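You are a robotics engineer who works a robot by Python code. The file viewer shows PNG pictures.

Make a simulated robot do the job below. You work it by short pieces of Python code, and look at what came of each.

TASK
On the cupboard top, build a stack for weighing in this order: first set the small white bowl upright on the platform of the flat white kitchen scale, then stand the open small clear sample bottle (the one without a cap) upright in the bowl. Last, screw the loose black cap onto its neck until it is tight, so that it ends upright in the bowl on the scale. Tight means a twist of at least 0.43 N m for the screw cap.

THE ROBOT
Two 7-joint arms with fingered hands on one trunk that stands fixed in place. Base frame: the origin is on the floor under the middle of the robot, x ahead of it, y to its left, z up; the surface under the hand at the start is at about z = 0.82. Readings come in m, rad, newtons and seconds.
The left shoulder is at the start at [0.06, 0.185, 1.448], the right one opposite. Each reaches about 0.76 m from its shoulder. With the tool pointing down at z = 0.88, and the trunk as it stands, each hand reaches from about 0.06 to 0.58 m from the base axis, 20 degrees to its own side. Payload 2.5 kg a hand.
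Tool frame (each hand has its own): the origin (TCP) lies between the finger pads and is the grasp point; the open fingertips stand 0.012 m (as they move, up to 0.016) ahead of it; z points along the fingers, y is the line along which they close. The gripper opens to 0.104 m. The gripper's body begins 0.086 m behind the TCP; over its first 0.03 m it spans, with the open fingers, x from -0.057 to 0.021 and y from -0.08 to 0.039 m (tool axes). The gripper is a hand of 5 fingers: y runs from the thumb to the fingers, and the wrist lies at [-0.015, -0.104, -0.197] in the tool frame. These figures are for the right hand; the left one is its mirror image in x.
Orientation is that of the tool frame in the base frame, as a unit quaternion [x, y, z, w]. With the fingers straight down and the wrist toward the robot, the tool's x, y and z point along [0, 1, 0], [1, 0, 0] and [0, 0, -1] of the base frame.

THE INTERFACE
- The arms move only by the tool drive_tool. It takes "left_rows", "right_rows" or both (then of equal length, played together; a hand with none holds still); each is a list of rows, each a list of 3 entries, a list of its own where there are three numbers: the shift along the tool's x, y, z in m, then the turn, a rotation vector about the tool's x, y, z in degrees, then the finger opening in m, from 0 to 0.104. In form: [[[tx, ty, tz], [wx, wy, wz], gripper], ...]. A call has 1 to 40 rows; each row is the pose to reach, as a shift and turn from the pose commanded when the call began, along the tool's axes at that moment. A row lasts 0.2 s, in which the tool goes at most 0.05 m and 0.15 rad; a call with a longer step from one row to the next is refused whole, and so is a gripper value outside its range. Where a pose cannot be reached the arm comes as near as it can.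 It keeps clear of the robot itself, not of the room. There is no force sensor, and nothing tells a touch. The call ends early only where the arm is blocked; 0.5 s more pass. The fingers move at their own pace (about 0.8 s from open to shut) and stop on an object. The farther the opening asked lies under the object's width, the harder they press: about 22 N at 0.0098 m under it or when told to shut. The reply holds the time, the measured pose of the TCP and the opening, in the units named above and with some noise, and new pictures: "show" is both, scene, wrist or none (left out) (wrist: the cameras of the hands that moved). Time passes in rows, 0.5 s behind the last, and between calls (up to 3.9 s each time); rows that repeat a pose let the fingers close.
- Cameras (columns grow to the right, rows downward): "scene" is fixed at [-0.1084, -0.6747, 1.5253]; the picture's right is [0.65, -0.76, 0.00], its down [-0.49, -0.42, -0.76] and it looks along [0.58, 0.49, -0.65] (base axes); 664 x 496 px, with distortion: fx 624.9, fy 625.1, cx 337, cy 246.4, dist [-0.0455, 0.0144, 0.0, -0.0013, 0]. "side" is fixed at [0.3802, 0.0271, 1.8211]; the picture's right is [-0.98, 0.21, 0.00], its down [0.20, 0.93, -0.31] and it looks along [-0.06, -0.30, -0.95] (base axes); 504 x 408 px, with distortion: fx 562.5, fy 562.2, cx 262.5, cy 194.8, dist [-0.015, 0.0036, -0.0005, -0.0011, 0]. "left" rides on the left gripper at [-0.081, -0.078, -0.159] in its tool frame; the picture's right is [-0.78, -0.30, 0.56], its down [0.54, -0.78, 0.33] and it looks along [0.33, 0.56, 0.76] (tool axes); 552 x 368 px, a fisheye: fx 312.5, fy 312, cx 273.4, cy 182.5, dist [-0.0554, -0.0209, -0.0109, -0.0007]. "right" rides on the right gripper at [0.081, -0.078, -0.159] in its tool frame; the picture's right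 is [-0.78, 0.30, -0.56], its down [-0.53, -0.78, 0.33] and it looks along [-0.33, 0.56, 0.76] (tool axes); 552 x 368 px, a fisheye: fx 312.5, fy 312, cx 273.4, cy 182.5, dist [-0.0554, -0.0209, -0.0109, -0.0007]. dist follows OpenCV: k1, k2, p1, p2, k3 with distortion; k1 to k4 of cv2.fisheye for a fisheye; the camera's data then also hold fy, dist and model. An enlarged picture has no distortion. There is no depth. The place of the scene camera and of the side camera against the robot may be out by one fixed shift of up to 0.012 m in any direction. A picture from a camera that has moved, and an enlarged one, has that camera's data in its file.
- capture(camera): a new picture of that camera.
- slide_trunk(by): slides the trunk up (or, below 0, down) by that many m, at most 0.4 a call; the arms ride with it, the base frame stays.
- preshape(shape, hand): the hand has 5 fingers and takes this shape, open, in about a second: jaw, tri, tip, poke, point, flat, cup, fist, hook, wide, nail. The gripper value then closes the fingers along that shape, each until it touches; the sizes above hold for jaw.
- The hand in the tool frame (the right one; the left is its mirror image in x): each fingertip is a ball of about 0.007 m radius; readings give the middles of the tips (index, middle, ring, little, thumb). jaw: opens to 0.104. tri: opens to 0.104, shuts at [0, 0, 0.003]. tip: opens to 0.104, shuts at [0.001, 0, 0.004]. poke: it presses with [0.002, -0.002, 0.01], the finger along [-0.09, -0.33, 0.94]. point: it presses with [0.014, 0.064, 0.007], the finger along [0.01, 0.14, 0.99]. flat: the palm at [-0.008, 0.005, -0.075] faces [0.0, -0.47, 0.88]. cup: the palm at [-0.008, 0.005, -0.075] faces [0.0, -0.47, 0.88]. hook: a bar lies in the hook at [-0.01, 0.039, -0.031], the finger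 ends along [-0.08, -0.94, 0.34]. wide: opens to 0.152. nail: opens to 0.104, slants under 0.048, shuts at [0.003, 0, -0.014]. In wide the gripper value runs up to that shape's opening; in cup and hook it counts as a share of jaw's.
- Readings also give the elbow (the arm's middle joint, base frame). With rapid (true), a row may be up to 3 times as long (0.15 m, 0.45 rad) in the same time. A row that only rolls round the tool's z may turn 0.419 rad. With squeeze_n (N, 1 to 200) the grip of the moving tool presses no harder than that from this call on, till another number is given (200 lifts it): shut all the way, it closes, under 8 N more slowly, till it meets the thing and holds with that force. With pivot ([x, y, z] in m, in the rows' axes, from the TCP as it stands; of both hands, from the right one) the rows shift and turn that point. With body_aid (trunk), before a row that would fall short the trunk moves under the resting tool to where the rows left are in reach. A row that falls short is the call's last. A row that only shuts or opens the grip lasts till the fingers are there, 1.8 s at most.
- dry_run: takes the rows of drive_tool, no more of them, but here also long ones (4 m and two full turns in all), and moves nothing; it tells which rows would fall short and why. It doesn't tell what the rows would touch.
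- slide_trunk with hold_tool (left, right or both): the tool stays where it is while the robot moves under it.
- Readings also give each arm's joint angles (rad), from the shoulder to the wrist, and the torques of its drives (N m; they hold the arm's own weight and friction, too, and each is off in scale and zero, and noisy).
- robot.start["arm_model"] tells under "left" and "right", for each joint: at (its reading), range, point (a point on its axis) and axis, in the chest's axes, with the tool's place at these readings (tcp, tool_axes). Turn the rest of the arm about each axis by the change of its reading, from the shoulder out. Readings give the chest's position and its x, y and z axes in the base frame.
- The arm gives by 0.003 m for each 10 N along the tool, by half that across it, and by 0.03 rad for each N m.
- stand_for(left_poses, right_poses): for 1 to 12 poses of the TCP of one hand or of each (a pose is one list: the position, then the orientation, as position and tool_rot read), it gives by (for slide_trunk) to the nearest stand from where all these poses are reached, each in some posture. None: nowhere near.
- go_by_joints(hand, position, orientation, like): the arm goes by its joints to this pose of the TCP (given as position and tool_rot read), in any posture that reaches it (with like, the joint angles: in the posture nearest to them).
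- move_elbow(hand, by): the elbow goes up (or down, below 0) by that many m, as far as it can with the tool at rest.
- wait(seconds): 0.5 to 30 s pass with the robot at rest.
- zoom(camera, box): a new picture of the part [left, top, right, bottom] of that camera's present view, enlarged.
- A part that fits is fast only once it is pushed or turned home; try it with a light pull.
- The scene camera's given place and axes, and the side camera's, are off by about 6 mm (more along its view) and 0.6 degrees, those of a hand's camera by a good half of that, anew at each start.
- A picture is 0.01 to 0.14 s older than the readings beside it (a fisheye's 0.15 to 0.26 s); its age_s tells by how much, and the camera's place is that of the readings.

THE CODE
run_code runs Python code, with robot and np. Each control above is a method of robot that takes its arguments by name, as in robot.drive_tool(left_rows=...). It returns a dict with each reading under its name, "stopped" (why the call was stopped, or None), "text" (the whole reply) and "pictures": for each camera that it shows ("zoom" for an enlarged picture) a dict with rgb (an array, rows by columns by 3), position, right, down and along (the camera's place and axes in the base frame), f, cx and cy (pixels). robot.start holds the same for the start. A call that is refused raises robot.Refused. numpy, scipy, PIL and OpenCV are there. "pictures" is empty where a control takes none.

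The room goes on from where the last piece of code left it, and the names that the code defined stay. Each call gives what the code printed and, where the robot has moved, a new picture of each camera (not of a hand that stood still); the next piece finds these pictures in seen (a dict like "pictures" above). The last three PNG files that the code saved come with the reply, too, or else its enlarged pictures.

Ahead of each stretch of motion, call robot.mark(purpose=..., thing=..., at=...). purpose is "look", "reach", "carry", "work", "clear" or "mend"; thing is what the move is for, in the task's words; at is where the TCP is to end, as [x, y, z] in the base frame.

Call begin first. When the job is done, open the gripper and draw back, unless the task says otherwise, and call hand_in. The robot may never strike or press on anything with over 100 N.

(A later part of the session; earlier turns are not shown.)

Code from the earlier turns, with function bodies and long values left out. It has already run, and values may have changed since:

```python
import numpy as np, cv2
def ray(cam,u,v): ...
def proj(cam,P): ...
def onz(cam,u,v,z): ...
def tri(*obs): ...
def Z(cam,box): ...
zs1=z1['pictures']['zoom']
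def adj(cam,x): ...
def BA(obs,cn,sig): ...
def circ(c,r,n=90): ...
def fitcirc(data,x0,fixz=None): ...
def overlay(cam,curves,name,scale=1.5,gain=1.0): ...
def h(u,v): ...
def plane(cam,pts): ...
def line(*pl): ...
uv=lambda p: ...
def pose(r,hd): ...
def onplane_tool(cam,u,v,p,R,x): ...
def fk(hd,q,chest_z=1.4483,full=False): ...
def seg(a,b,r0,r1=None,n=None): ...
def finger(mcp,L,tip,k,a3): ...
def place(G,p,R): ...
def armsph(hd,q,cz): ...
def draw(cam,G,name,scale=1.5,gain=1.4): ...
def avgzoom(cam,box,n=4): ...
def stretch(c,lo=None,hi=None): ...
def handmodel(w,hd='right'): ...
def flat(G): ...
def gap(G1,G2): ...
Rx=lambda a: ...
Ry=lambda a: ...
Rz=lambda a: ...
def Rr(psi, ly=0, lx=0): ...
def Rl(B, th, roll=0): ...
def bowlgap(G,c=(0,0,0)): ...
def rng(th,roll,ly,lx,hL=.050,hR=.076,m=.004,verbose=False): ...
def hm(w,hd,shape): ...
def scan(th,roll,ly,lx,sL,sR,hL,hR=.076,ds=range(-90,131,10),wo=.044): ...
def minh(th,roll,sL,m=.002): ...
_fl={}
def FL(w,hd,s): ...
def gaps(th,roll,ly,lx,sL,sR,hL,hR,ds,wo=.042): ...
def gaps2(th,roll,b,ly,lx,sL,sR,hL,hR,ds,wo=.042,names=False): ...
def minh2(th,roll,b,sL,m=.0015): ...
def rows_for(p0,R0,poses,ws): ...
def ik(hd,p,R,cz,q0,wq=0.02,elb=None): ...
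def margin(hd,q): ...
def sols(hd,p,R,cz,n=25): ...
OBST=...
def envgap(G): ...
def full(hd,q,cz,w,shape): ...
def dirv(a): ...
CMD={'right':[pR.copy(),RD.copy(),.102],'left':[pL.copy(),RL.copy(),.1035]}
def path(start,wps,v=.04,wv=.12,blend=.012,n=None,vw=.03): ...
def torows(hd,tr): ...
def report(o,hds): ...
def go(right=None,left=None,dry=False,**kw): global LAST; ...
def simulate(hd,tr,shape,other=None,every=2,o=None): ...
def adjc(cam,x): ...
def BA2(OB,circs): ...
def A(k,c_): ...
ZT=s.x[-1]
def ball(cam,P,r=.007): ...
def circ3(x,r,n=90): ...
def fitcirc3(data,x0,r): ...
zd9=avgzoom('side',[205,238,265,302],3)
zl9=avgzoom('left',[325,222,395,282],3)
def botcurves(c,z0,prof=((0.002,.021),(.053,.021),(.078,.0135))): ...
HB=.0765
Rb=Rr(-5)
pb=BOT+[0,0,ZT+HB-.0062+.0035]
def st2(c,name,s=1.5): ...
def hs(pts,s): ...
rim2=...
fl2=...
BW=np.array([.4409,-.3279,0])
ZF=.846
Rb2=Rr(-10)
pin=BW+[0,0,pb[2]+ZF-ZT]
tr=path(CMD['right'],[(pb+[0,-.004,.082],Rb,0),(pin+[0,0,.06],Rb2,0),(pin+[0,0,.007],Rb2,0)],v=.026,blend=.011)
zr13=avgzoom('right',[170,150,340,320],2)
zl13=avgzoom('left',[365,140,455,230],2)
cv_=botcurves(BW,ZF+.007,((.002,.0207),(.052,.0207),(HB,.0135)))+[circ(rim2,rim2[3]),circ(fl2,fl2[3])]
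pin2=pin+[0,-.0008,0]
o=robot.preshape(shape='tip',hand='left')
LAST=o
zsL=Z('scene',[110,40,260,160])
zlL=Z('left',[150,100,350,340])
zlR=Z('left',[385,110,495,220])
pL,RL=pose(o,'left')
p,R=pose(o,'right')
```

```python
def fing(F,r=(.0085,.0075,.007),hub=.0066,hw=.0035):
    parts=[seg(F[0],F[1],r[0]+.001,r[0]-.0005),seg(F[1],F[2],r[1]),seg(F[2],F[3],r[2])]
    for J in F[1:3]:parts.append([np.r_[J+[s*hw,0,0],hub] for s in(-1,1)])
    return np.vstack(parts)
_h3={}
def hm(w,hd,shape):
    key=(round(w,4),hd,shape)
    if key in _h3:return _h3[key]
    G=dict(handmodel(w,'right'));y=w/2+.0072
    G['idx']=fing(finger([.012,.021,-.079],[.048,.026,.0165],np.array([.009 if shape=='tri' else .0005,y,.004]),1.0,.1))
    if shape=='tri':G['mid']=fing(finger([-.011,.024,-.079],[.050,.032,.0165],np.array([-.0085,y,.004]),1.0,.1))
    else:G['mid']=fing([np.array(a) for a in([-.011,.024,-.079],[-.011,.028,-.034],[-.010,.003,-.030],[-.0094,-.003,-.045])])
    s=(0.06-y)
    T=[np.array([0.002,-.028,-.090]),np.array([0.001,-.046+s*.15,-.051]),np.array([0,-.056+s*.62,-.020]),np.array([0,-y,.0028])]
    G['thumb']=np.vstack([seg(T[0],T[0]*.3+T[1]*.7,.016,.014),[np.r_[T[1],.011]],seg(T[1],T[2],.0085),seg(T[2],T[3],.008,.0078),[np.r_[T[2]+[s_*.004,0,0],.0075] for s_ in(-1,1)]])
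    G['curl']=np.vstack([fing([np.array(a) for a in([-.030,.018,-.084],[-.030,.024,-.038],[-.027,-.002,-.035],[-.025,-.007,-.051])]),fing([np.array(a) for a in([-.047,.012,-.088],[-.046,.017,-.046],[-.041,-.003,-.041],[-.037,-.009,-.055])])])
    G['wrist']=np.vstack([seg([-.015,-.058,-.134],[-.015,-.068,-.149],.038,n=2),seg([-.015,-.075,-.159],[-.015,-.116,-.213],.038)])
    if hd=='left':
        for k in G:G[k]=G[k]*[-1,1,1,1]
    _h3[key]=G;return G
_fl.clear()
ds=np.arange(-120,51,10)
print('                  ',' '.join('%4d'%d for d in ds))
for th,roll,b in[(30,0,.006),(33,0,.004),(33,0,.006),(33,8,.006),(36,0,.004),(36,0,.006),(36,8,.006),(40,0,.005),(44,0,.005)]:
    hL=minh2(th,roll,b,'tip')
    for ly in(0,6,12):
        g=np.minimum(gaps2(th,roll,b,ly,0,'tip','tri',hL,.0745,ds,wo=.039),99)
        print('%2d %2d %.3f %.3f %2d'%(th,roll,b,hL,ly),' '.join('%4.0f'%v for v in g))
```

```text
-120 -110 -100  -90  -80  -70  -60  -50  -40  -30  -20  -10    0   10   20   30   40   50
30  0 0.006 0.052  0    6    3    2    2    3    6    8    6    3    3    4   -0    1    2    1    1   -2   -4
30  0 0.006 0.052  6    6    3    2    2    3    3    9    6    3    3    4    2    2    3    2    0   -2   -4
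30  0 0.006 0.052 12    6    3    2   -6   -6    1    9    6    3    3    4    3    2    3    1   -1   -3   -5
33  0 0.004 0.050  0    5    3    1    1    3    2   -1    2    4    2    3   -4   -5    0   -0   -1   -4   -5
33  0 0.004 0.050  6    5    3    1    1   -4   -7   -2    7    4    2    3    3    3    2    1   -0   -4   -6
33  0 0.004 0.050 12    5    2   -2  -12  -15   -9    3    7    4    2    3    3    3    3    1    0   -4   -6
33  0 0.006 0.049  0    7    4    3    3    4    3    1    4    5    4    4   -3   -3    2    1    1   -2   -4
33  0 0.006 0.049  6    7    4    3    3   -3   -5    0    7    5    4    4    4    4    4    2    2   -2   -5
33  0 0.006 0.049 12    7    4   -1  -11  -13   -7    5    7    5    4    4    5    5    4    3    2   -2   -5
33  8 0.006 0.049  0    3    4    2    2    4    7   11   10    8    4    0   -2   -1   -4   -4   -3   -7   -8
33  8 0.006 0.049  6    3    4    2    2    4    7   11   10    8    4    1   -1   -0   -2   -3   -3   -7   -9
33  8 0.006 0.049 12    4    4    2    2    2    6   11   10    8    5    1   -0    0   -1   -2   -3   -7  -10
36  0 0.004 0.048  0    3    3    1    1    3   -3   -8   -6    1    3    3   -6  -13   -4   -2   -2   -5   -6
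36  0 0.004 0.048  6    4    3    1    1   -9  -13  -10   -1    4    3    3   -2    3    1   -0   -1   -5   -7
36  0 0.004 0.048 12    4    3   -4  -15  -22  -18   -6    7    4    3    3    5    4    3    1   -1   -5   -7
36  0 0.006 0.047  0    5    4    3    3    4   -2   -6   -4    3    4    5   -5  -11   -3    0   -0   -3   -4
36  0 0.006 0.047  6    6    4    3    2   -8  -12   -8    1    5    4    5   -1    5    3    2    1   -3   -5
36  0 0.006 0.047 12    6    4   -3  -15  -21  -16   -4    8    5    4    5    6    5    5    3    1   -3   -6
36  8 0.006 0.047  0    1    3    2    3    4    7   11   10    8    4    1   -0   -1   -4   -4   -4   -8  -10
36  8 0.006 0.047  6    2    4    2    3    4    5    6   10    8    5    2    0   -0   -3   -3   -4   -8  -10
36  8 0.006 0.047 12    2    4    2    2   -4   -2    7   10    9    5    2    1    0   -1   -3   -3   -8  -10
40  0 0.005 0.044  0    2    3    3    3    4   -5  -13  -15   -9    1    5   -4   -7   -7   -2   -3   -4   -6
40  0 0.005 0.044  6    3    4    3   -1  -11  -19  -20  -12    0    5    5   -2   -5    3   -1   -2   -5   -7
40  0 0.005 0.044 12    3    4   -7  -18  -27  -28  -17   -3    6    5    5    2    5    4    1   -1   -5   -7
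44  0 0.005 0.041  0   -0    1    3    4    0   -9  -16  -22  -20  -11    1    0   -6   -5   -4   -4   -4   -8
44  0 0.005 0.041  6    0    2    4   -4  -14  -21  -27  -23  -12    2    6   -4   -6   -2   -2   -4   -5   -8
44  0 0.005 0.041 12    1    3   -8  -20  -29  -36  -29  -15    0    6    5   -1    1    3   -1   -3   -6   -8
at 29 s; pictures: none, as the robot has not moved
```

```python
def armsph(hd,q,cz):
    p,R,pts,ax=fk(hd,q,cz,True)
    return {'fore':seg(pts[3],pts[5]+(pts[3]-pts[5])*.2,.048,.042),'j6':seg(pts[5]-ax[5]*.02,pts[5]+ax[5]*.02,.038,n=3),'upper':seg(pts[1],pts[3],.055,.05)}
cz=LAST['chest position'][2];CB=BW+[0,0,ZF]
for B in(70,78,86):
  th=32;pH=CB+[0,0,.050]+dirv(B)*.006;RH=Rl(B,th)
  qL=np.array(LAST['left_joint angles'])
  for p,R,w in path(CMD['left'],[(pH+dirv(B+25)*.12+[0,0,.05],RH,.06),(pH,RH,.055)]):qL,e=ik('left',p,R,cz,qL)
  GLh=full('left',qL,cz,.042,'tip');print('B',B,round(e,4),qL.round(2),envgap(GLh))
  q=np.array(LAST['right_joint angles'])
  for d in range(20,-81,-10):
    R=Rr(B-90+d,5);p=CB+[0,0,.0745]-R@[0,0,.003];q,e=ik('right',p,R,cz,q);G=full('right',q,cz,.036,'tri')
    g1=gap(G,GLh);g2=gap({k:G[k] for k in('fore','j6','wrist','cam')},GLh)
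    print('  ',d,round(e,4),q.round(2),'%.4f %s/%s'%g1,'| %.4f %s/%s'%g2,envgap(G)[:18])
```

```text
B 70 0.0001 [ 1.09 -0.26 -1.66  0.81 -1.67  0.16 -2.22] shelf 0.194 cam wall 0.212 table 0.051 curl palm-cyl 0.065
   20 0.0 [ 0.8   1.48 -1.02  1.93  1.16 -0.79  0.61] 0.0029 idx/idx | 0.0410 cam/cam shelf 0.066 j6 wal
   10 0.0001 [ 0.8   1.46 -1.02  1.99  0.97 -0.89  0.91] 0.0038 idx/idx | 0.0246 cam/cam shelf 0.080 j6 wal
   0 0.0 [ 0.81  1.43 -1.01  2.04  0.84 -1.03  1.16] 0.0040 idx/idx | 0.0138 cam/cam shelf 0.094 j6 wal
   -10 0.0 [ 0.81  1.37 -1.01  2.06  0.76 -1.19  1.36] 0.0040 idx/idx | 0.0059 cam/cam shelf 0.105 j6 wal
   -20 0.0001 [ 0.83  1.3  -1.    2.07  0.7  -1.37  1.53] 0.0053 thumb/thumb | 0.0122 cam/cam shelf 0.114 j6 wal
   -30 0.0 [ 0.85  1.23 -1.    2.05  0.66 -1.53  1.68] 0.0045 thumb/thumb | 0.0257 cam/cam shelf 0.119 j6 wal
   -40 0.0 [ 0.87  1.15 -1.    2.02  0.64 -1.69  1.81] 0.0053 thumb/thumb | 0.0215 j6/cam shelf 0.122 j6 wal
   -50 0.0 [ 0.89  1.07 -1.    1.97  0.63 -1.83  1.94] 0.0059 j6/cam | 0.0059 j6/cam shelf 0.112 cam wa
   -60 0.0 [ 0.91  0.99 -0.99  1.9   0.63 -1.96  2.06] -0.0062 j6/cam | -0.0062 j6/cam shelf 0.096 cam wa
   -70 0.0001 [ 1.05  0.96 -1.15  1.82  0.74 -2.01  2.25] -0.0098 j6/cam | -0.0098 j6/cam shelf 0.081 cam wa
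   -80 0.0001 [ 1.23  0.92 -1.37  1.73  0.9  -2.01  2.46] -0.0041 j6/cam | -0.0041 j6/cam shelf 0.068 cam wa
B 78 0.0 [ 0.91 -0.23 -1.41  0.96 -2.64  0.34 -1.53] shelf 0.200 cam wall 0.216 table 0.051 curl palm-cyl 0.074
   20 0.0 [ 0.82  1.48 -1.02  1.87  1.33 -0.75  0.33] 0.0029 idx/idx | 0.0410 cam/cam shelf 0.056 j6 wal
   10 0.0 [ 0.81  1.48 -1.03  1.94  1.12 -0.81  0.67] 0.0038 idx/idx | 0.0246 cam/cam shelf 0.069 j6 wal
   0 0.0 [ 0.81  1.46 -1.03  2.    0.94 -0.92  0.97] 0.0040 idx/idx | 0.0138 cam/cam shelf 0.083 j6 wal
   -10 0.0 [ 0.82  1.42 -1.02  2.04  0.82 -1.06  1.2 ] 0.0040 idx/idx | 0.0059 cam/cam shelf 0.096 j6 wal
   -20 0.0001 [ 0.82  1.36 -1.02  2.06  0.74 -1.23  1.4 ] 0.0053 thumb/thumb | 0.0122 cam/cam shelf 0.107 j6 wal
   -30 0.0 [ 0.84  1.29 -1.01  2.07  0.69 -1.4   1.56] 0.0045 thumb/thumb | 0.0257 cam/cam shelf 0.115 j6 wal
   -40 0.0 [ 0.86  1.21 -1.01  2.05  0.66 -1.56  1.71] 0.0053 thumb/thumb | 0.0197 j6/cam shelf 0.120 j6 wal
   -50 0.0 [ 0.88  1.13 -1.01  2.01  0.64 -1.72  1.84] 0.0043 j6/cam | 0.0043 j6/cam shelf 0.122 j6 wal
   -60 0.0 [ 0.9   1.05 -1.    1.95  0.63 -1.86  1.96] -0.0073 j6/cam | -0.0073 j6/cam shelf 0.109 cam wa
   -70 0.0 [ 0.91  0.97 -0.99  1.88  0.63 -1.98  2.08] -0.0107 j6/cam | -0.0107 j6/cam shelf 0.093 cam wa
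   -80 0.0001 [ 1.09  0.95 -1.2   1.8   0.77 -2.01  2.3 ] -0.0039 j6/cam | -0.0039 j6/cam shelf 0.079 cam wa
B 86 0.0483 [ 0.63 -0.31 -1.06  1.05 -2.86  0.52 -1.62] shelf 0.198 cam wall 0.224 table 0.047 curl palm-cyl 0.099
   20 0.0 [ 0.83  1.46 -1.02  1.8   1.51 -0.75  0.05] -0.0036 idx/idx | 0.0474 cam/cam shelf 0.046 j6 wal
   10 0.0 [ 0.83  1.48 -1.04  1.89  1.29 -0.76  0.4 ] -0.0038 idx/idx | 0.0311 cam/cam shelf 0.058 j6 wal
   0 0.0 [ 0.82  1.48 -1.04  1.96  1.08 -0.82  0.74] -0.0026 idx/idx | 0.0157 cam/cam shelf 0.072 j6 wal
   -10 0.0 [ 0.82  1.45 -1.04  2.01  0.92 -0.94  1.02] -0.0006 idx/idx | 0.0071 cam/cam shelf 0.086 j6 wal
   -20 0.0 [ 0.83  1.41 -1.03  2.05  0.81 -1.09  1.25] 0.0009 idx/idx | 0.0036 cam/cam shelf 0.099 j6 wal
   -30 0.0001 [ 0.84  1.35 -1.03  2.07  0.73 -1.26  1.43] 0.0023 idx/idx | 0.0164 cam/cam shelf 0.109 j6 wal
   -40 0.0 [ 0.85  1.28 -1.02  2.06  0.69 -1.43  1.59] 0.0047 idx/idx | 0.0237 j6/cam shelf 0.116 j6 wal
   -50 0.0 [ 0.87  1.2  -1.02  2.04  0.66 -1.59  1.74] 0.0032 thumb/mid | 0.0088 j6/cam shelf 0.121 j6 wal
   -60 0.0 [ 0.89  1.12 -1.02  2.    0.64 -1.75  1.87] -0.0057 j6/cam | -0.0057 j6/cam shelf 0.121 cam wa
   -70 0.0 [ 0.91  1.04 -1.01  1.94  0.64 -1.88  1.99] -0.0149 j6/cam | -0.0149 j6/cam shelf 0.106 cam wa
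   -80 0.0 [ 0.92  0.96 -1.    1.87  0.64 -2.    2.11] -0.0129 j6/cam | -0.0129 j6/cam shelf 0.090 cam wa
at 29 s; pictures: none, as the robot has not moved
```

```python
capc,e=fitcirc([(A('side',zd9),hs([(445,195),(480,113),(560,84),(640,115),(677,197),(640,280),(558,311),(478,277)],2)),
 (A('scene',zs1),[(289,368),(332,336),(376,366),(333,396),(301,346),(364,388)]),
 (A('left1',zl9),hs([(755,460),(860,497),(935,580),(958,660),(930,727),(860,747),(780,712),(712,630),(686,545)],2))],[.375,-.19,.835,.016]);print(capc,e)
CAP=np.array([capc[0],capc[1],0])
p0,R0,_=CMD['right']
Rc=Rr(20,5);pc=CAP+[0,0,ZT+.013]-Rc[:,2]*[1,1,0]*.0035
robot.mark(purpose='clear',thing='open sample bottle',at=[float(v) for v in p0+[0,0,.035]])
o=go(right=[(p0,R0,.042)],squeeze_n=10)
tr=path(CMD['right'],[(p0+[0,0,.035],R0,.044),(pc+[.003,-.02,.095],Rr(14,5),.044),(pc+[0,0,.04],Rc,.044),(pc,Rc,.044)],v=.028,blend=.009)
BOTG={'bottle':np.vstack([seg(CB+[0,0,.02],CB+[0,0,.04],.021),seg(CB+[0,0,.05],CB+[0,0,.068],.016,.014)])}
print([round(gap(place(hm(.044,'right','tri'),p,R),BOTG)[0],3) for p,R,w in tr]);print([round(bowlgap(place(hm(.044,'right','tri'),p,R),CB)[0],3) for p,R,w in tr])
simulate('right',tr,'tri',other=full('left',LAST['left_joint angles'],cz,.1,'tip'),every=3)
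robot.mark(purpose='reach',thing='black cap',at=[float(v) for v in pc])
o=go(right=tr)
zr15=avgzoom('right',[205,170,335,300],1);zl15=avgzoom('left',[345,220,415,290],1)
p,R=pose(LAST,'right');tips=p+np.array(LAST['right_fingertips'])@R.T;print(LAST['right_fingertips'])
for cam,nm in((A('right',zr15),'a.png'),(A('left1',zl15),'b.png')):
    overlay(stretch(cam,0,170),[circ(capc,capc[3]),circ([*capc[:2],ZT],capc[3])]+[ball(cam,tips[i]) for i in(0,1,4)],nm,2)
```

```text
[ 0.3749 -0.1908  0.8342  0.0162] 0.0007138396376314265
right p [ 0.443  -0.3275  0.9192] err mm [ 2.1  1.2 -0.6] rot err deg [0.   0.   0.02] w 0.0411
   q [ 0.812  1.41  -1.019  2.009  0.873 -0.998  0.939] tau [ 6.55  4.12  5.04  1.2  -0.49  0.4   0.  ] elbow [0.113, -0.449, 1.1542]
t 30.8 stopped None chest [-0.0007, 0.0005, 1.1879]
["right joints allow a turn about the tool's z of: [2.443, -3.316]"]
[np.float64(0.008), np.float64(0.014), np.float64(0.022), np.float64(0.016), np.float64(0.023), np.float64(0.041), np.float64(0.057), np.float64(0.068), np.float64(0.072), np.float64(0.072), np.float64(0.073), np.float64(0.07), np.float64(0.07), np.float64(0.07)]
[np.float64(0.036), np.float64(0.047), np.float64(0.061), np.float64(0.058), np.float64(0.053), np.float64(0.049), np.float64(0.054), np.float64(0.068), np.float64(0.075), np.float64(0.062), np.float64(0.051), np.float64(0.043), np.float64(0.042), np.float64(0.042)]
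0 [ 0.441 -0.329  0.924] 0.0001 [ 0.82  1.42 -1.01  2.02  0.89 -1.01  0.93] shelf 0.088 j6 wall 0.193 table 0.092 mid idx-cyl 0.139 (np.float64(0.26), 'upper', 'upper')
3 [ 0.428 -0.305  0.95 ] 0.0 [ 0.86  1.46 -0.98  2.11  0.98 -1.04  0.87] shelf 0.099 j6 wall 0.218 table 0.117 mid idx-cyl 0.127 (np.float64(0.26), 'upper', 'upper')
6 [ 0.395 -0.242  0.936] 0.0 [ 0.81  1.47 -1.02  2.27  0.97 -0.93  0.83] shelf 0.142 j6 wall 0.279 table 0.103 mid mid-cyl 0.117 (np.float64(0.2447974390156948), 'cam', 'thumb')
9 [ 0.376 -0.198  0.894] 0.0 [ 0.72  1.38 -1.1   2.28  0.84 -0.83  0.78] shelf 0.161 upper wall 0.320 table 0.061 mid mid-cyl 0.122 (np.float64(0.21423864548725383), 'idx', 'idx')
12 [ 0.375 -0.191  0.839] 0.0 [ 0.62  1.29 -1.17  2.16  0.67 -0.72  0.8 ] shelf 0.165 upper wall 0.325 table 0.006 mid idx-funnel 0.109 (np.float64(0.2118105641302886), 'cam', 'thumb')
13 [ 0.375 -0.191  0.834] 0.0001 [ 0.61  1.28 -1.17  2.15  0.65 -0.71  0.81] shelf 0.166 upper wall 0.325 table 0.001 mid idx-funnel 0.109 (np.float64(0.2118605295876028), 'cam', 'thumb')
right p [ 0.3766 -0.1906  0.8327] err mm [ 1.6  0.5 -1.5] rot err deg [-0.05 -0.07 -0.02] w 0.0416
   q [ 0.642  1.278 -1.215  2.149  0.641 -0.705  0.822] tau [ 5.    3.79  4.    1.78 -0.36  0.35  0.03] elbow [0.1229, -0.4385, 1.1171]
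t 33.9 stopped None chest [-0.0008, 0.0006, 1.1881]
["right joints allow a turn about the tool's z of: [2.269, -0.175]"]
[[0.0088, 0.0276, 0.0052], [-0.0094, 0.0298, 0.0045], [-0.0245, -0.0065, -0.0547], [-0.0361, -0.0086, -0.0617], [0.0021, -0.0297, 0.0032]]
at 34 s; pictures: scene, right, side, a.png, b.png
```

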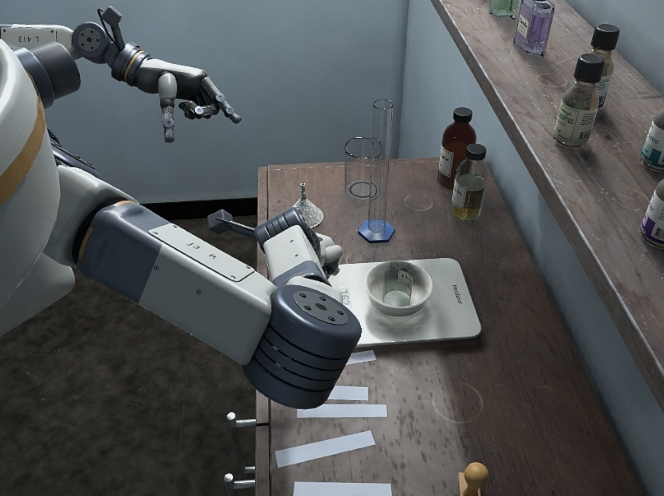

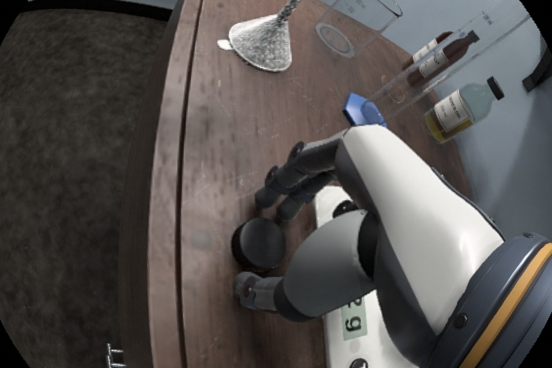

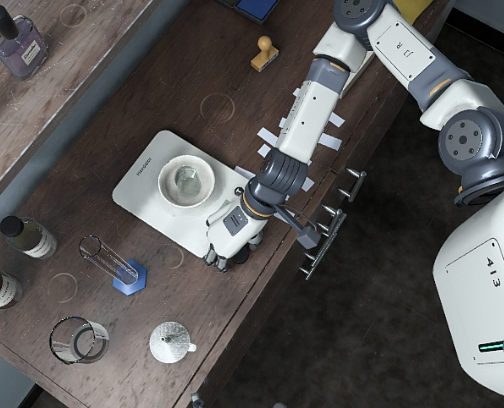

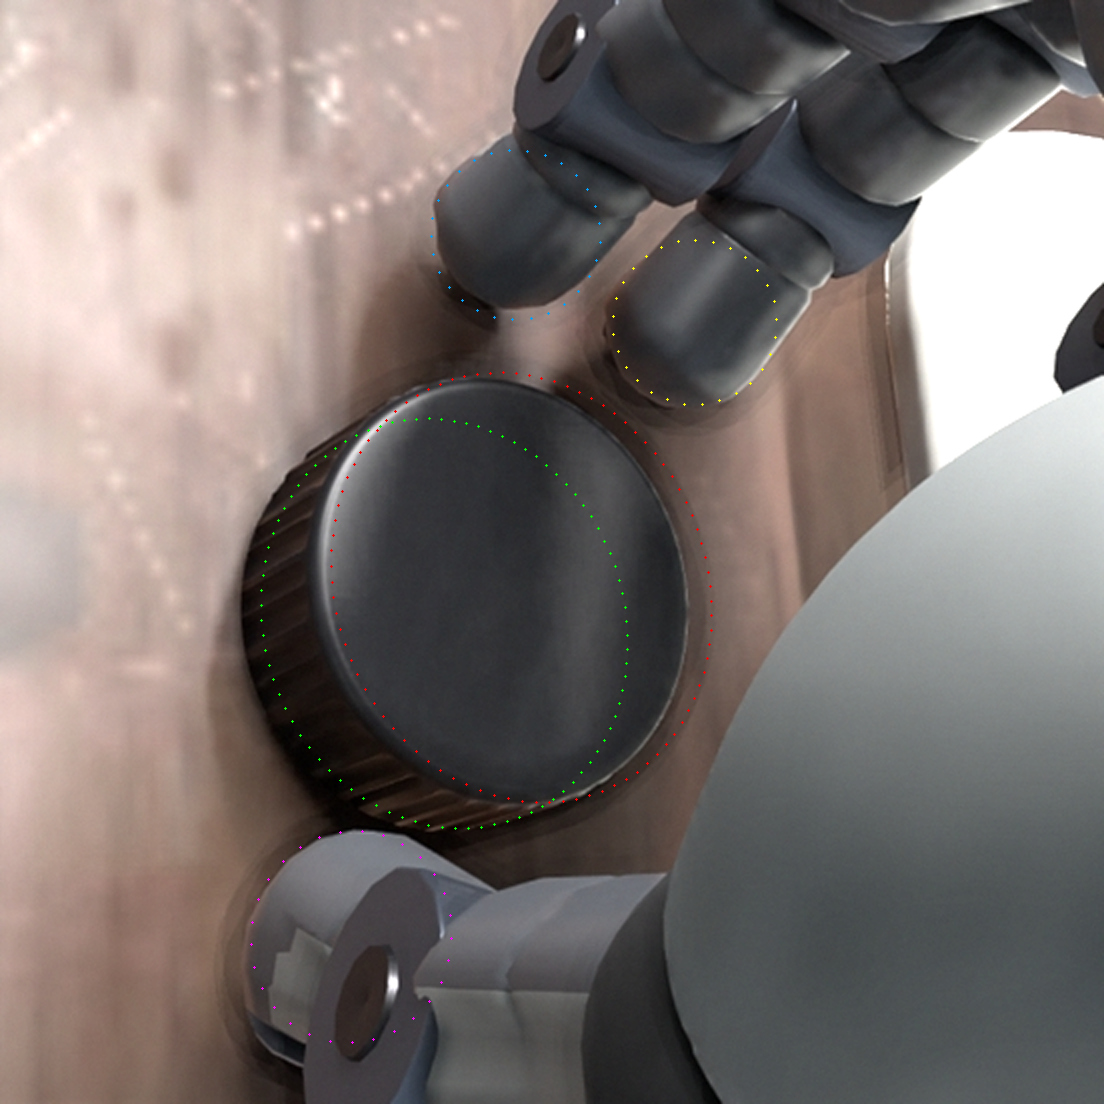

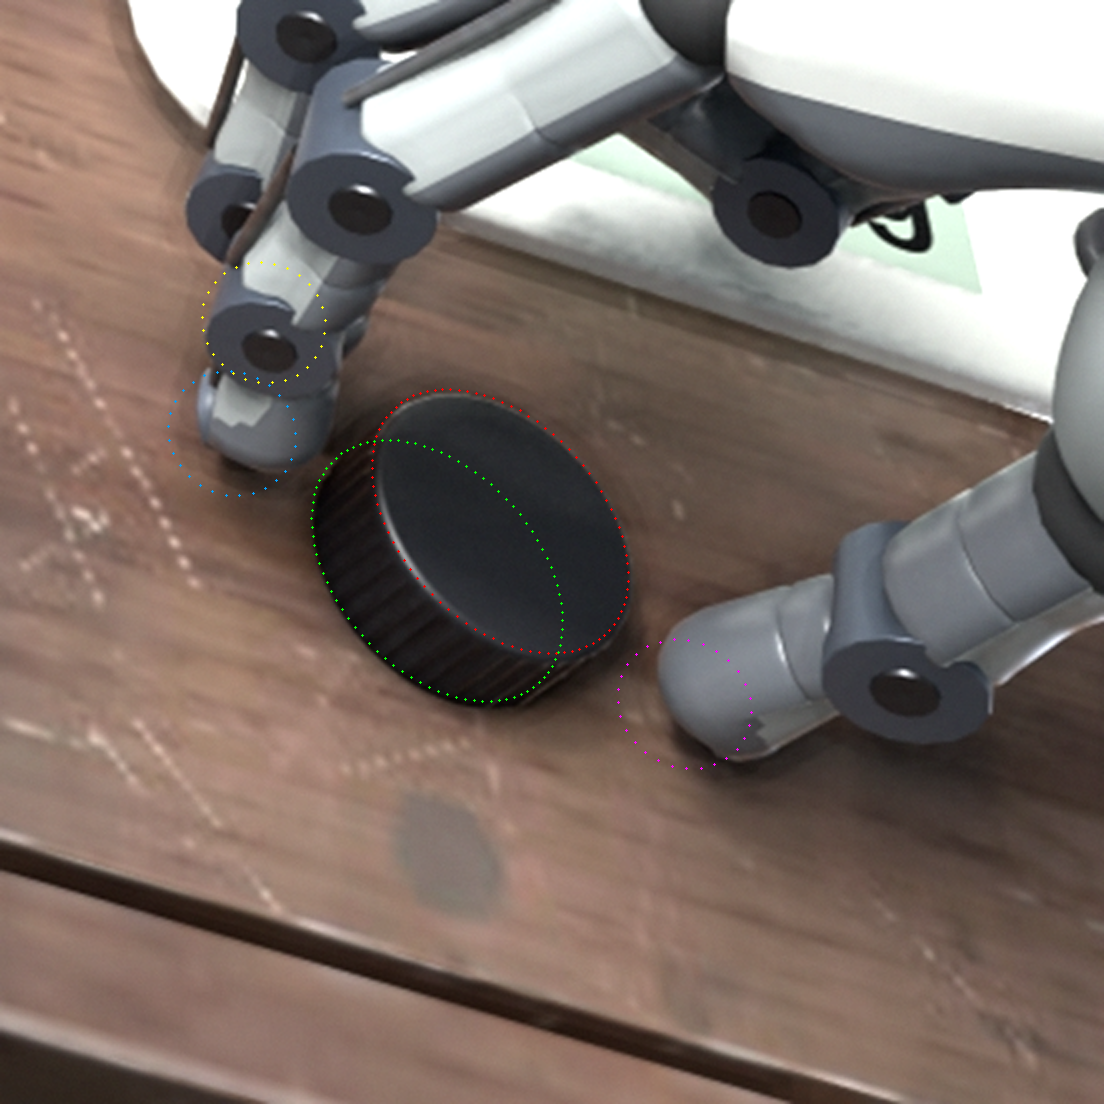

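```python
zd16=avgzoom('side',[150,145,222,213],3);zs16=avgzoom('scene',[360,245,440,320],3)
prof=((.002,.0207),(.052,.0207),(HB,.0135))
cv_=botcurves(BW,ZF,prof)+[circ(rim2,rim2[3])]
overlay(stretch(A('side',zd16),60,240),cv_,'a.png',2);overlay(stretch(A('scene',zs16),40,220),cv_,'b.png',1.7)
robot.mark(purpose='reach',thing='black cap',at=[float(v) for v in pc])
o=go(right=[(pc,Rc,0.0)],squeeze_n=12)
print(o['right_fingertips'])
zr17=avgzoom('right',[205,170,335,300],1)
overlay(stretch(A('right',zr17),0,170),[circ(capc,capc[3])],'c.png',1.5)
```

```text
right p [ 0.376  -0.1911  0.8327] err mm [ 1.   0.  -1.5] rot err deg [-0.15  0.   -0.11] w 0.0277
   q [ 0.642  1.279 -1.215  2.149  0.641 -0.707  0.824] tau [ 5.44  3.52  4.    1.9  -0.35  0.52  0.02] elbow [0.1229, -0.4385, 1.1171]
t 35.0 stopped None chest [-0.0007, 0.0005, 1.188]
["right joints allow a turn about the tool's z of: [2.269, -0.175]"]
[[0.0095, 0.018, 0.0044], [-0.009, 0.0177, 0.0038], [-0.0245, -0.0065, -0.0547], [-0.0361, -0.0086, -0.0617], [0.0, -0.0246, 0.0037]]
at 35 s; pictures: scene, right, side, a.png, b.png, c.png
```

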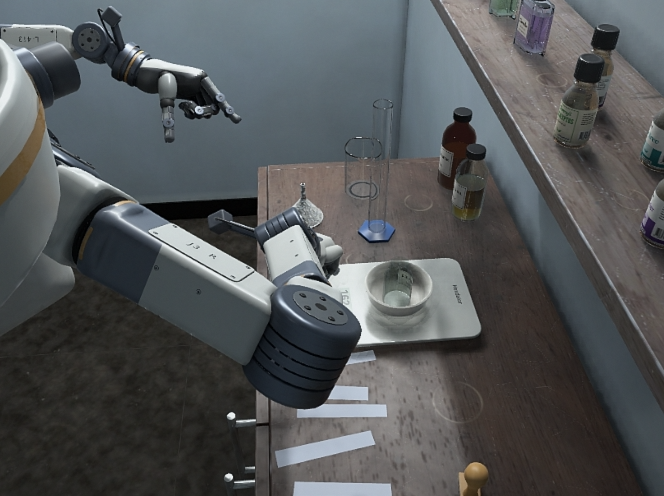

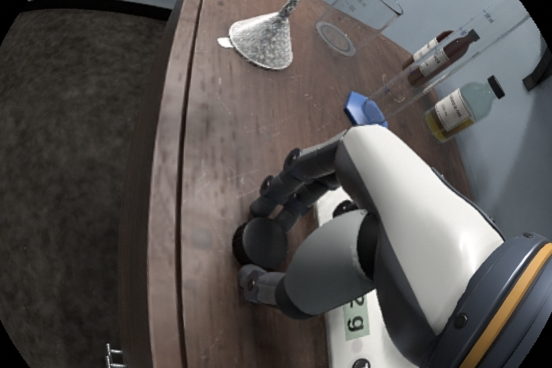

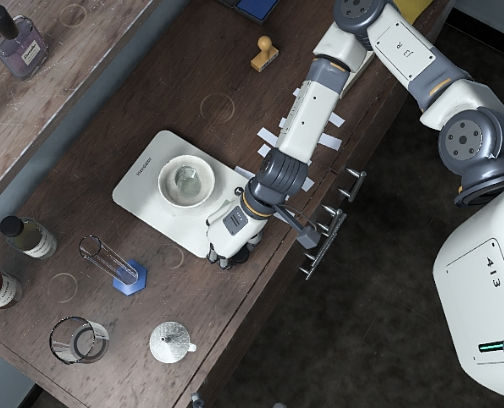

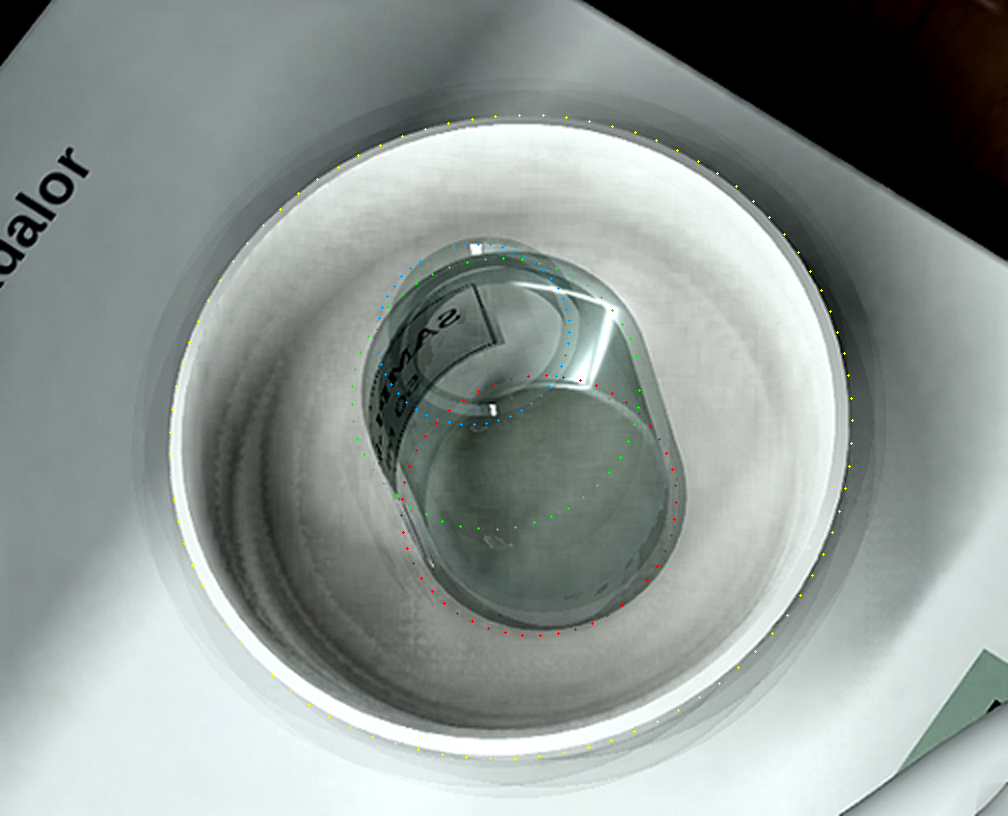

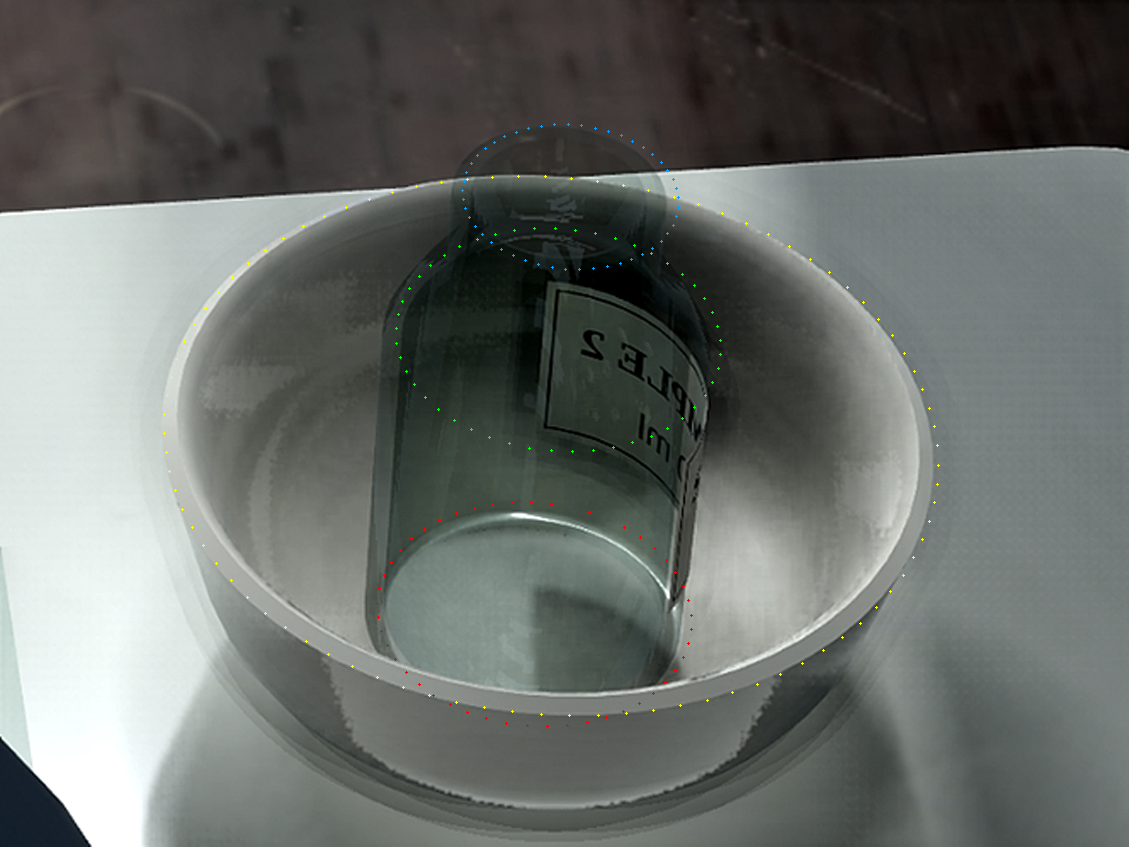

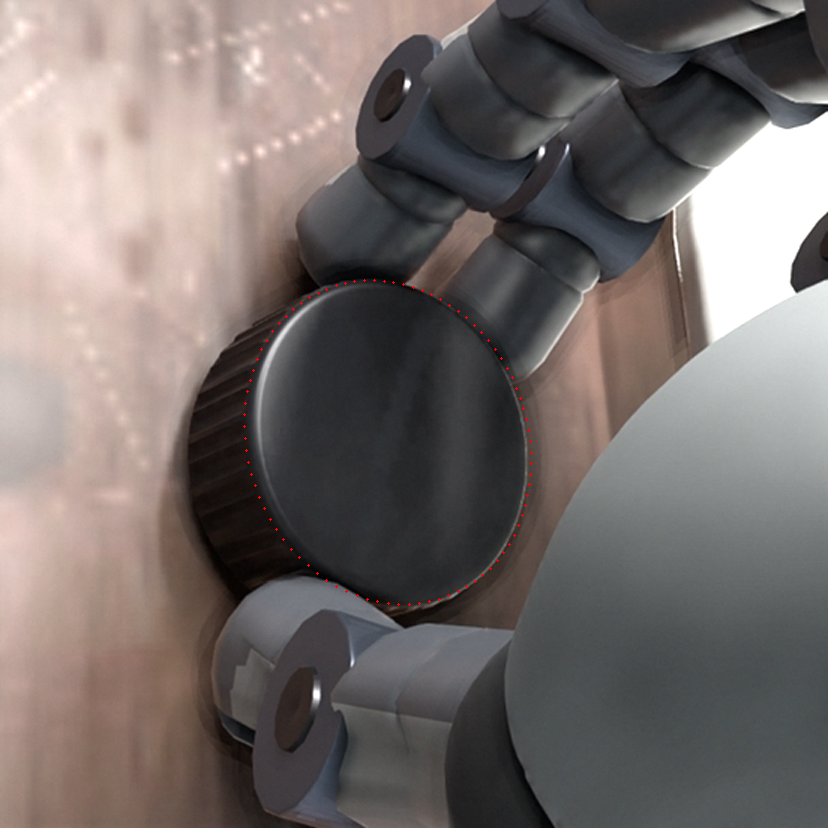

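```python
NK=np.array([.4395,-.3283,0]);CB=NK+[0,0,ZF];B=69;TH=32
RH=Rl(B,TH);pH=CB+[0,0,.0505]+dirv(B)*.006
# cap axis point in the right tool frame (commanded), at the cap's lower edge
capT=Rc.T@(np.array([*capc[:2],ZT])-pc);print('cap bottom in tool',capT)
def capPose(psi,zb,axis=None,ly=5):
    R=Rr(psi,ly);a=NK if axis is None else axis;return np.array([a[0],a[1],zb])-R@capT,R
PSI0=B-90+25
ph,Rh=capPose(PSI0,ZF+HB+.012)
trR=path(CMD['right'],[(pc+[0,-.003,.07],Rc,0),(pc*.6+ph*.4+[0,0,.08],Rr(14,5),0),(ph+[0,0,.016],Rh,0),(ph,Rh,0)],v=.03,blend=.012)
preH=pH-RH[:,2]*.035
trL=path(CMD['left'],[(pH+dirv(84)*.15+[0,0,.075],RH,.066),(pH-RH[:,2]*.07,RH,.064),(preH,RH,.062)],v=.032,blend=.02)
print(len(trR),len(trL))
n=max(len(trR),len(trL)+3)
trR2=trR+[trR[-1]]*(n-len(trR));trL2=[tuple(CMD['left'])]*(n-len(trL))+trL
def sim2(trR,trL,wR=None,wL=None,every=1):
    qR=np.array(LAST['right_joint angles']);qL=np.array(LAST['left_joint angles']);cz=LAST['chest position'][2]
    for i,(a,b) in enumerate(zip(trR,trL)):
        qR,e1=ik('right',a[0],a[1],cz,qR);qL,e2=ik('left',b[0],b[1],cz,qL)
        if i%every and i<len(trR)-1:continue
        GR=full('right',qR,cz,wR or max(round(a[2],3),.03),'tri');GL=full('left',qL,cz,wL or max(round(b[2],3),.04),'tip');GR.pop('upper')
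        print(i,'%.4f %.4f'%(e1,e2),'RL %.4f %s/%s'%gap(GR,GL),'Lenv %.3f %s/%s'%gap(GL,OBST),'bowl L %.4f %s'%bowlgap(GL,BW+[0,0,ZF]),'R %.3f'%bowlgap(GR,BW+[0,0,ZF])[0],qL.round(2))
sim2(trR2,trL2)
go(right=trR2+[trR2[-1]]*2,left=trL2+[(pH-RH[:,2]*.017,RH,.06),(pH,RH,.058)],dry=True)
```

```text
cap bottom in tool [-0.0008  0.      0.013 ]
12 16
0 0.0000 0.0001 RL 0.2106 cam/thumb Lenv 0.139 idx/funnel bowl L 0.3280 idx R 0.041 [ 1.11  1.12 -1.29  1.97 -1.24  0.53 -2.63]
1 0.0000 0.0000 RL 0.2119 cam/thumb Lenv 0.139 idx/funnel bowl L 0.3280 idx R 0.044 [ 1.11  1.12 -1.29  1.97 -1.24  0.53 -2.63]
2 0.0000 0.0000 RL 0.2138 palm/idx Lenv 0.139 idx/funnel bowl L 0.3280 idx R 0.057 [ 1.11  1.12 -1.29  1.97 -1.24  0.53 -2.63]
3 0.0000 0.0001 RL 0.2068 idx/idx Lenv 0.135 idx/funnel bowl L 0.3233 idx R 0.072 [ 1.11  1.11 -1.3   1.97 -1.26  0.52 -2.61]
4 0.0000 0.0000 RL 0.2028 idx/idx Lenv 0.125 idx/funnel bowl L 0.3106 idx R 0.072 [ 1.13  1.07 -1.32  1.96 -1.31  0.5  -2.56]
5 0.0000 0.0000 RL 0.1956 idx/idx Lenv 0.111 idx/funnel bowl L 0.2905 idx R 0.069 [ 1.15  1.   -1.36  1.94 -1.39  0.48 -2.48]
6 0.0000 0.0000 RL 0.1869 idx/idx Lenv 0.095 idx/funnel bowl L 0.2644 idx R 0.070 [ 1.17  0.91 -1.4   1.91 -1.49  0.44 -2.37]
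7 0.0000 0.0000 RL 0.1830 idx/idx Lenv 0.085 idx/funnel bowl L 0.2378 idx R 0.068 [ 1.19  0.81 -1.44  1.86 -1.59  0.42 -2.26]
8 0.0000 0.0000 RL 0.1806 idx/idx Lenv 0.083 idx/funnel bowl L 0.2118 idx R 0.070 [ 1.19  0.71 -1.46  1.81 -1.68  0.4  -2.18]
9 0.0000 0.0000 RL 0.1743 idx/idx Lenv 0.066 curl/funnel bowl L 0.1864 idx R 0.071 [ 1.19  0.61 -1.47  1.74 -1.75  0.39 -2.11]
10 0.0000 0.0000 RL 0.1533 idx/idx Lenv 0.056 curl/funnel bowl L 0.1617 idx R 0.064 [ 1.19  0.51 -1.48  1.66 -1.79  0.38 -2.08]
11 0.0000 0.0001 RL 0.1273 idx/idx Lenv 0.052 idx/cyl bowl L 0.1379 idx R 0.059 [ 1.18  0.41 -1.48  1.57 -1.81  0.37 -2.06]
12 0.0000 0.0001 RL 0.1005 idx/idx Lenv 0.041 idx/cyl bowl L 0.1143 idx R 0.059 [ 1.17  0.3  -1.49  1.47 -1.83  0.36 -2.06]
13 0.0000 0.0001 RL 0.0746 idx/idx Lenv 0.040 idx/cyl bowl L 0.0907 idx R 0.059 [ 1.16  0.2  -1.5   1.36 -1.84  0.34 -2.06]
14 0.0000 0.0000 RL 0.0512 idx/idx Lenv 0.039 mid/cyl bowl L 0.0687 idx R 0.059 [ 1.14  0.1  -1.51  1.24 -1.83  0.32 -2.09]
15 0.0000 0.0000 RL 0.0345 idx/idx Lenv 0.033 palm/cyl bowl L 0.0494 idx R 0.059 [ 1.13 -0.01 -1.53  1.12 -1.79  0.29 -2.15]
16 0.0000 0.0000 RL 0.0284 idx/idx Lenv 0.036 palm/cyl bowl L 0.0354 idx R 0.059 [ 1.11 -0.08 -1.54  1.03 -1.77  0.27 -2.19]
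17 0.0000 0.0001 RL 0.0261 idx/idx Lenv 0.042 palm/cyl bowl L 0.0274 thumb R 0.059 [ 1.09 -0.12 -1.54  0.98 -1.76  0.26 -2.21]
18 0.0000 0.0001 RL 0.0257 idx/idx Lenv 0.044 palm/cyl bowl L 0.0247 thumb R 0.059 [ 1.09 -0.14 -1.54  0.96 -1.75  0.26 -2.22]
every row is in reach
left fingertips at the last pose, as now bent (base frame): [[0.492, -0.345, 0.894], [0.456, -0.28, 0.913], [0.458, -0.264, 0.904], [0.461, -0.253, 0.898], [0.387, -0.303, 0.895]]
right fingertips at the last pose, as now bent (base frame): [[0.458, -0.318, 0.943], [0.459, -0.336, 0.942], [0.435, -0.358, 0.999], [0.434, -0.37, 1.004], [0.416, -0.33, 0.943]]
at 35 s; pictures: scene, side
```

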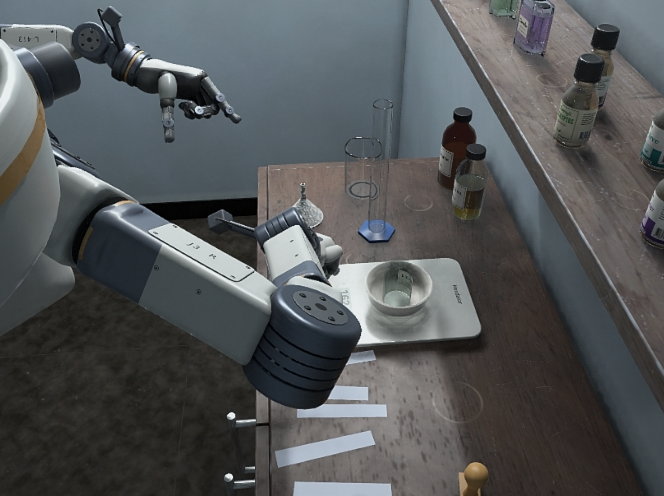

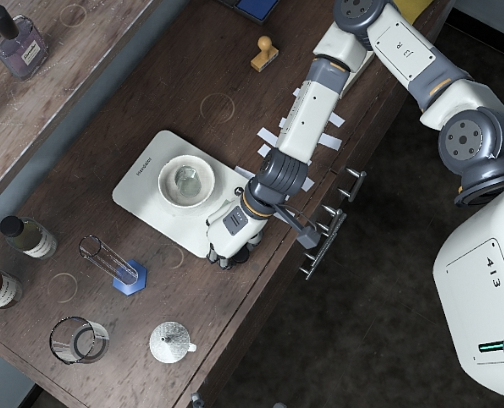

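```python
robot.mark(purpose='carry',thing='black cap',at=[float(v) for v in ph])
o=go(right=trR2,left=trL2)
print(o['right_fingertips'],o['left_fingertips'])
zl18=avgzoom('left',[200,120,400,320],1);zs18=avgzoom('scene',[345,215,465,325],1);zr18=avgzoom('right',[170,150,340,320],1)
def tipsW(hd,o=None):
    o=o or LAST;p,R=pose(o,hd);return p+np.array(o[hd+'_fingertips'])@R.T
zc=ZF+HB+.012
cv_=botcurves(NK,ZF,prof[1:])+[circ(rim2,rim2[3]),circ([*NK[:2],zc],.0162),circ([*NK[:2],zc+.013],.0162)]
for cam,nm in((A('left',zl18),'a.png'),(A('scene',zs18),'b.png'),(A('right',zr18),'c.png')):
    overlay(stretch(cam,0,230),cv_+[np.vstack([ball(cam,tipsW('left')[i]) for i in(0,4)])],nm,2 if cam['rgb'].shape[1]<600 else 1.7)
```

```text
right p [ 0.4399 -0.328   0.9476] err mm [0.4 0.6 0.1] rot err deg [ 0.03 -0.02  0.22] w 0.0244
   q [ 0.867  1.504 -1.007  1.923  1.297 -0.824  0.449] tau [ 6.08  4.39  5.19  0.59 -0.15  0.71  0.03] elbow [0.0935, -0.4515, 1.1708]
left p [ 0.4529 -0.2937  0.9134] err mm [ 0.6  1.3 -1.6] rot err deg [-0.12 -0.04 -0.12] w 0.0645
   q [ 1.07  -0.141 -1.52   0.948 -1.73   0.265 -2.276] tau [ 9.54 -3.11  3.32  2.68  0.03 -1.14  0.  ] elbow [0.2937, 0.1286, 1.0611]
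t 39.2 stopped None chest [-0.0007, 0.0005, 1.1877]
["left joints allow a turn about the tool's z of: [0.0, 0.0]", "right joints allow a turn about the tool's z of: [2.793, -2.967]"]
[[0.0095, 0.018, 0.0044], [-0.009, 0.0177, 0.0038], [-0.0248, -0.0042, -0.0647], [-0.0375, -0.0062, -0.0704], [-0.0003, -0.0223, 0.0032]] [[-0.0005, 0.0387, 0.004], [0.0088, -0.0035, -0.0467], [0.0242, -0.0075, -0.0546], [0.036, -0.0078, -0.0613], [-0.0009, -0.0391, 0.0024]]
at 39 s; pictures: scene, right, left, side, a.png, b.png, c.png
```

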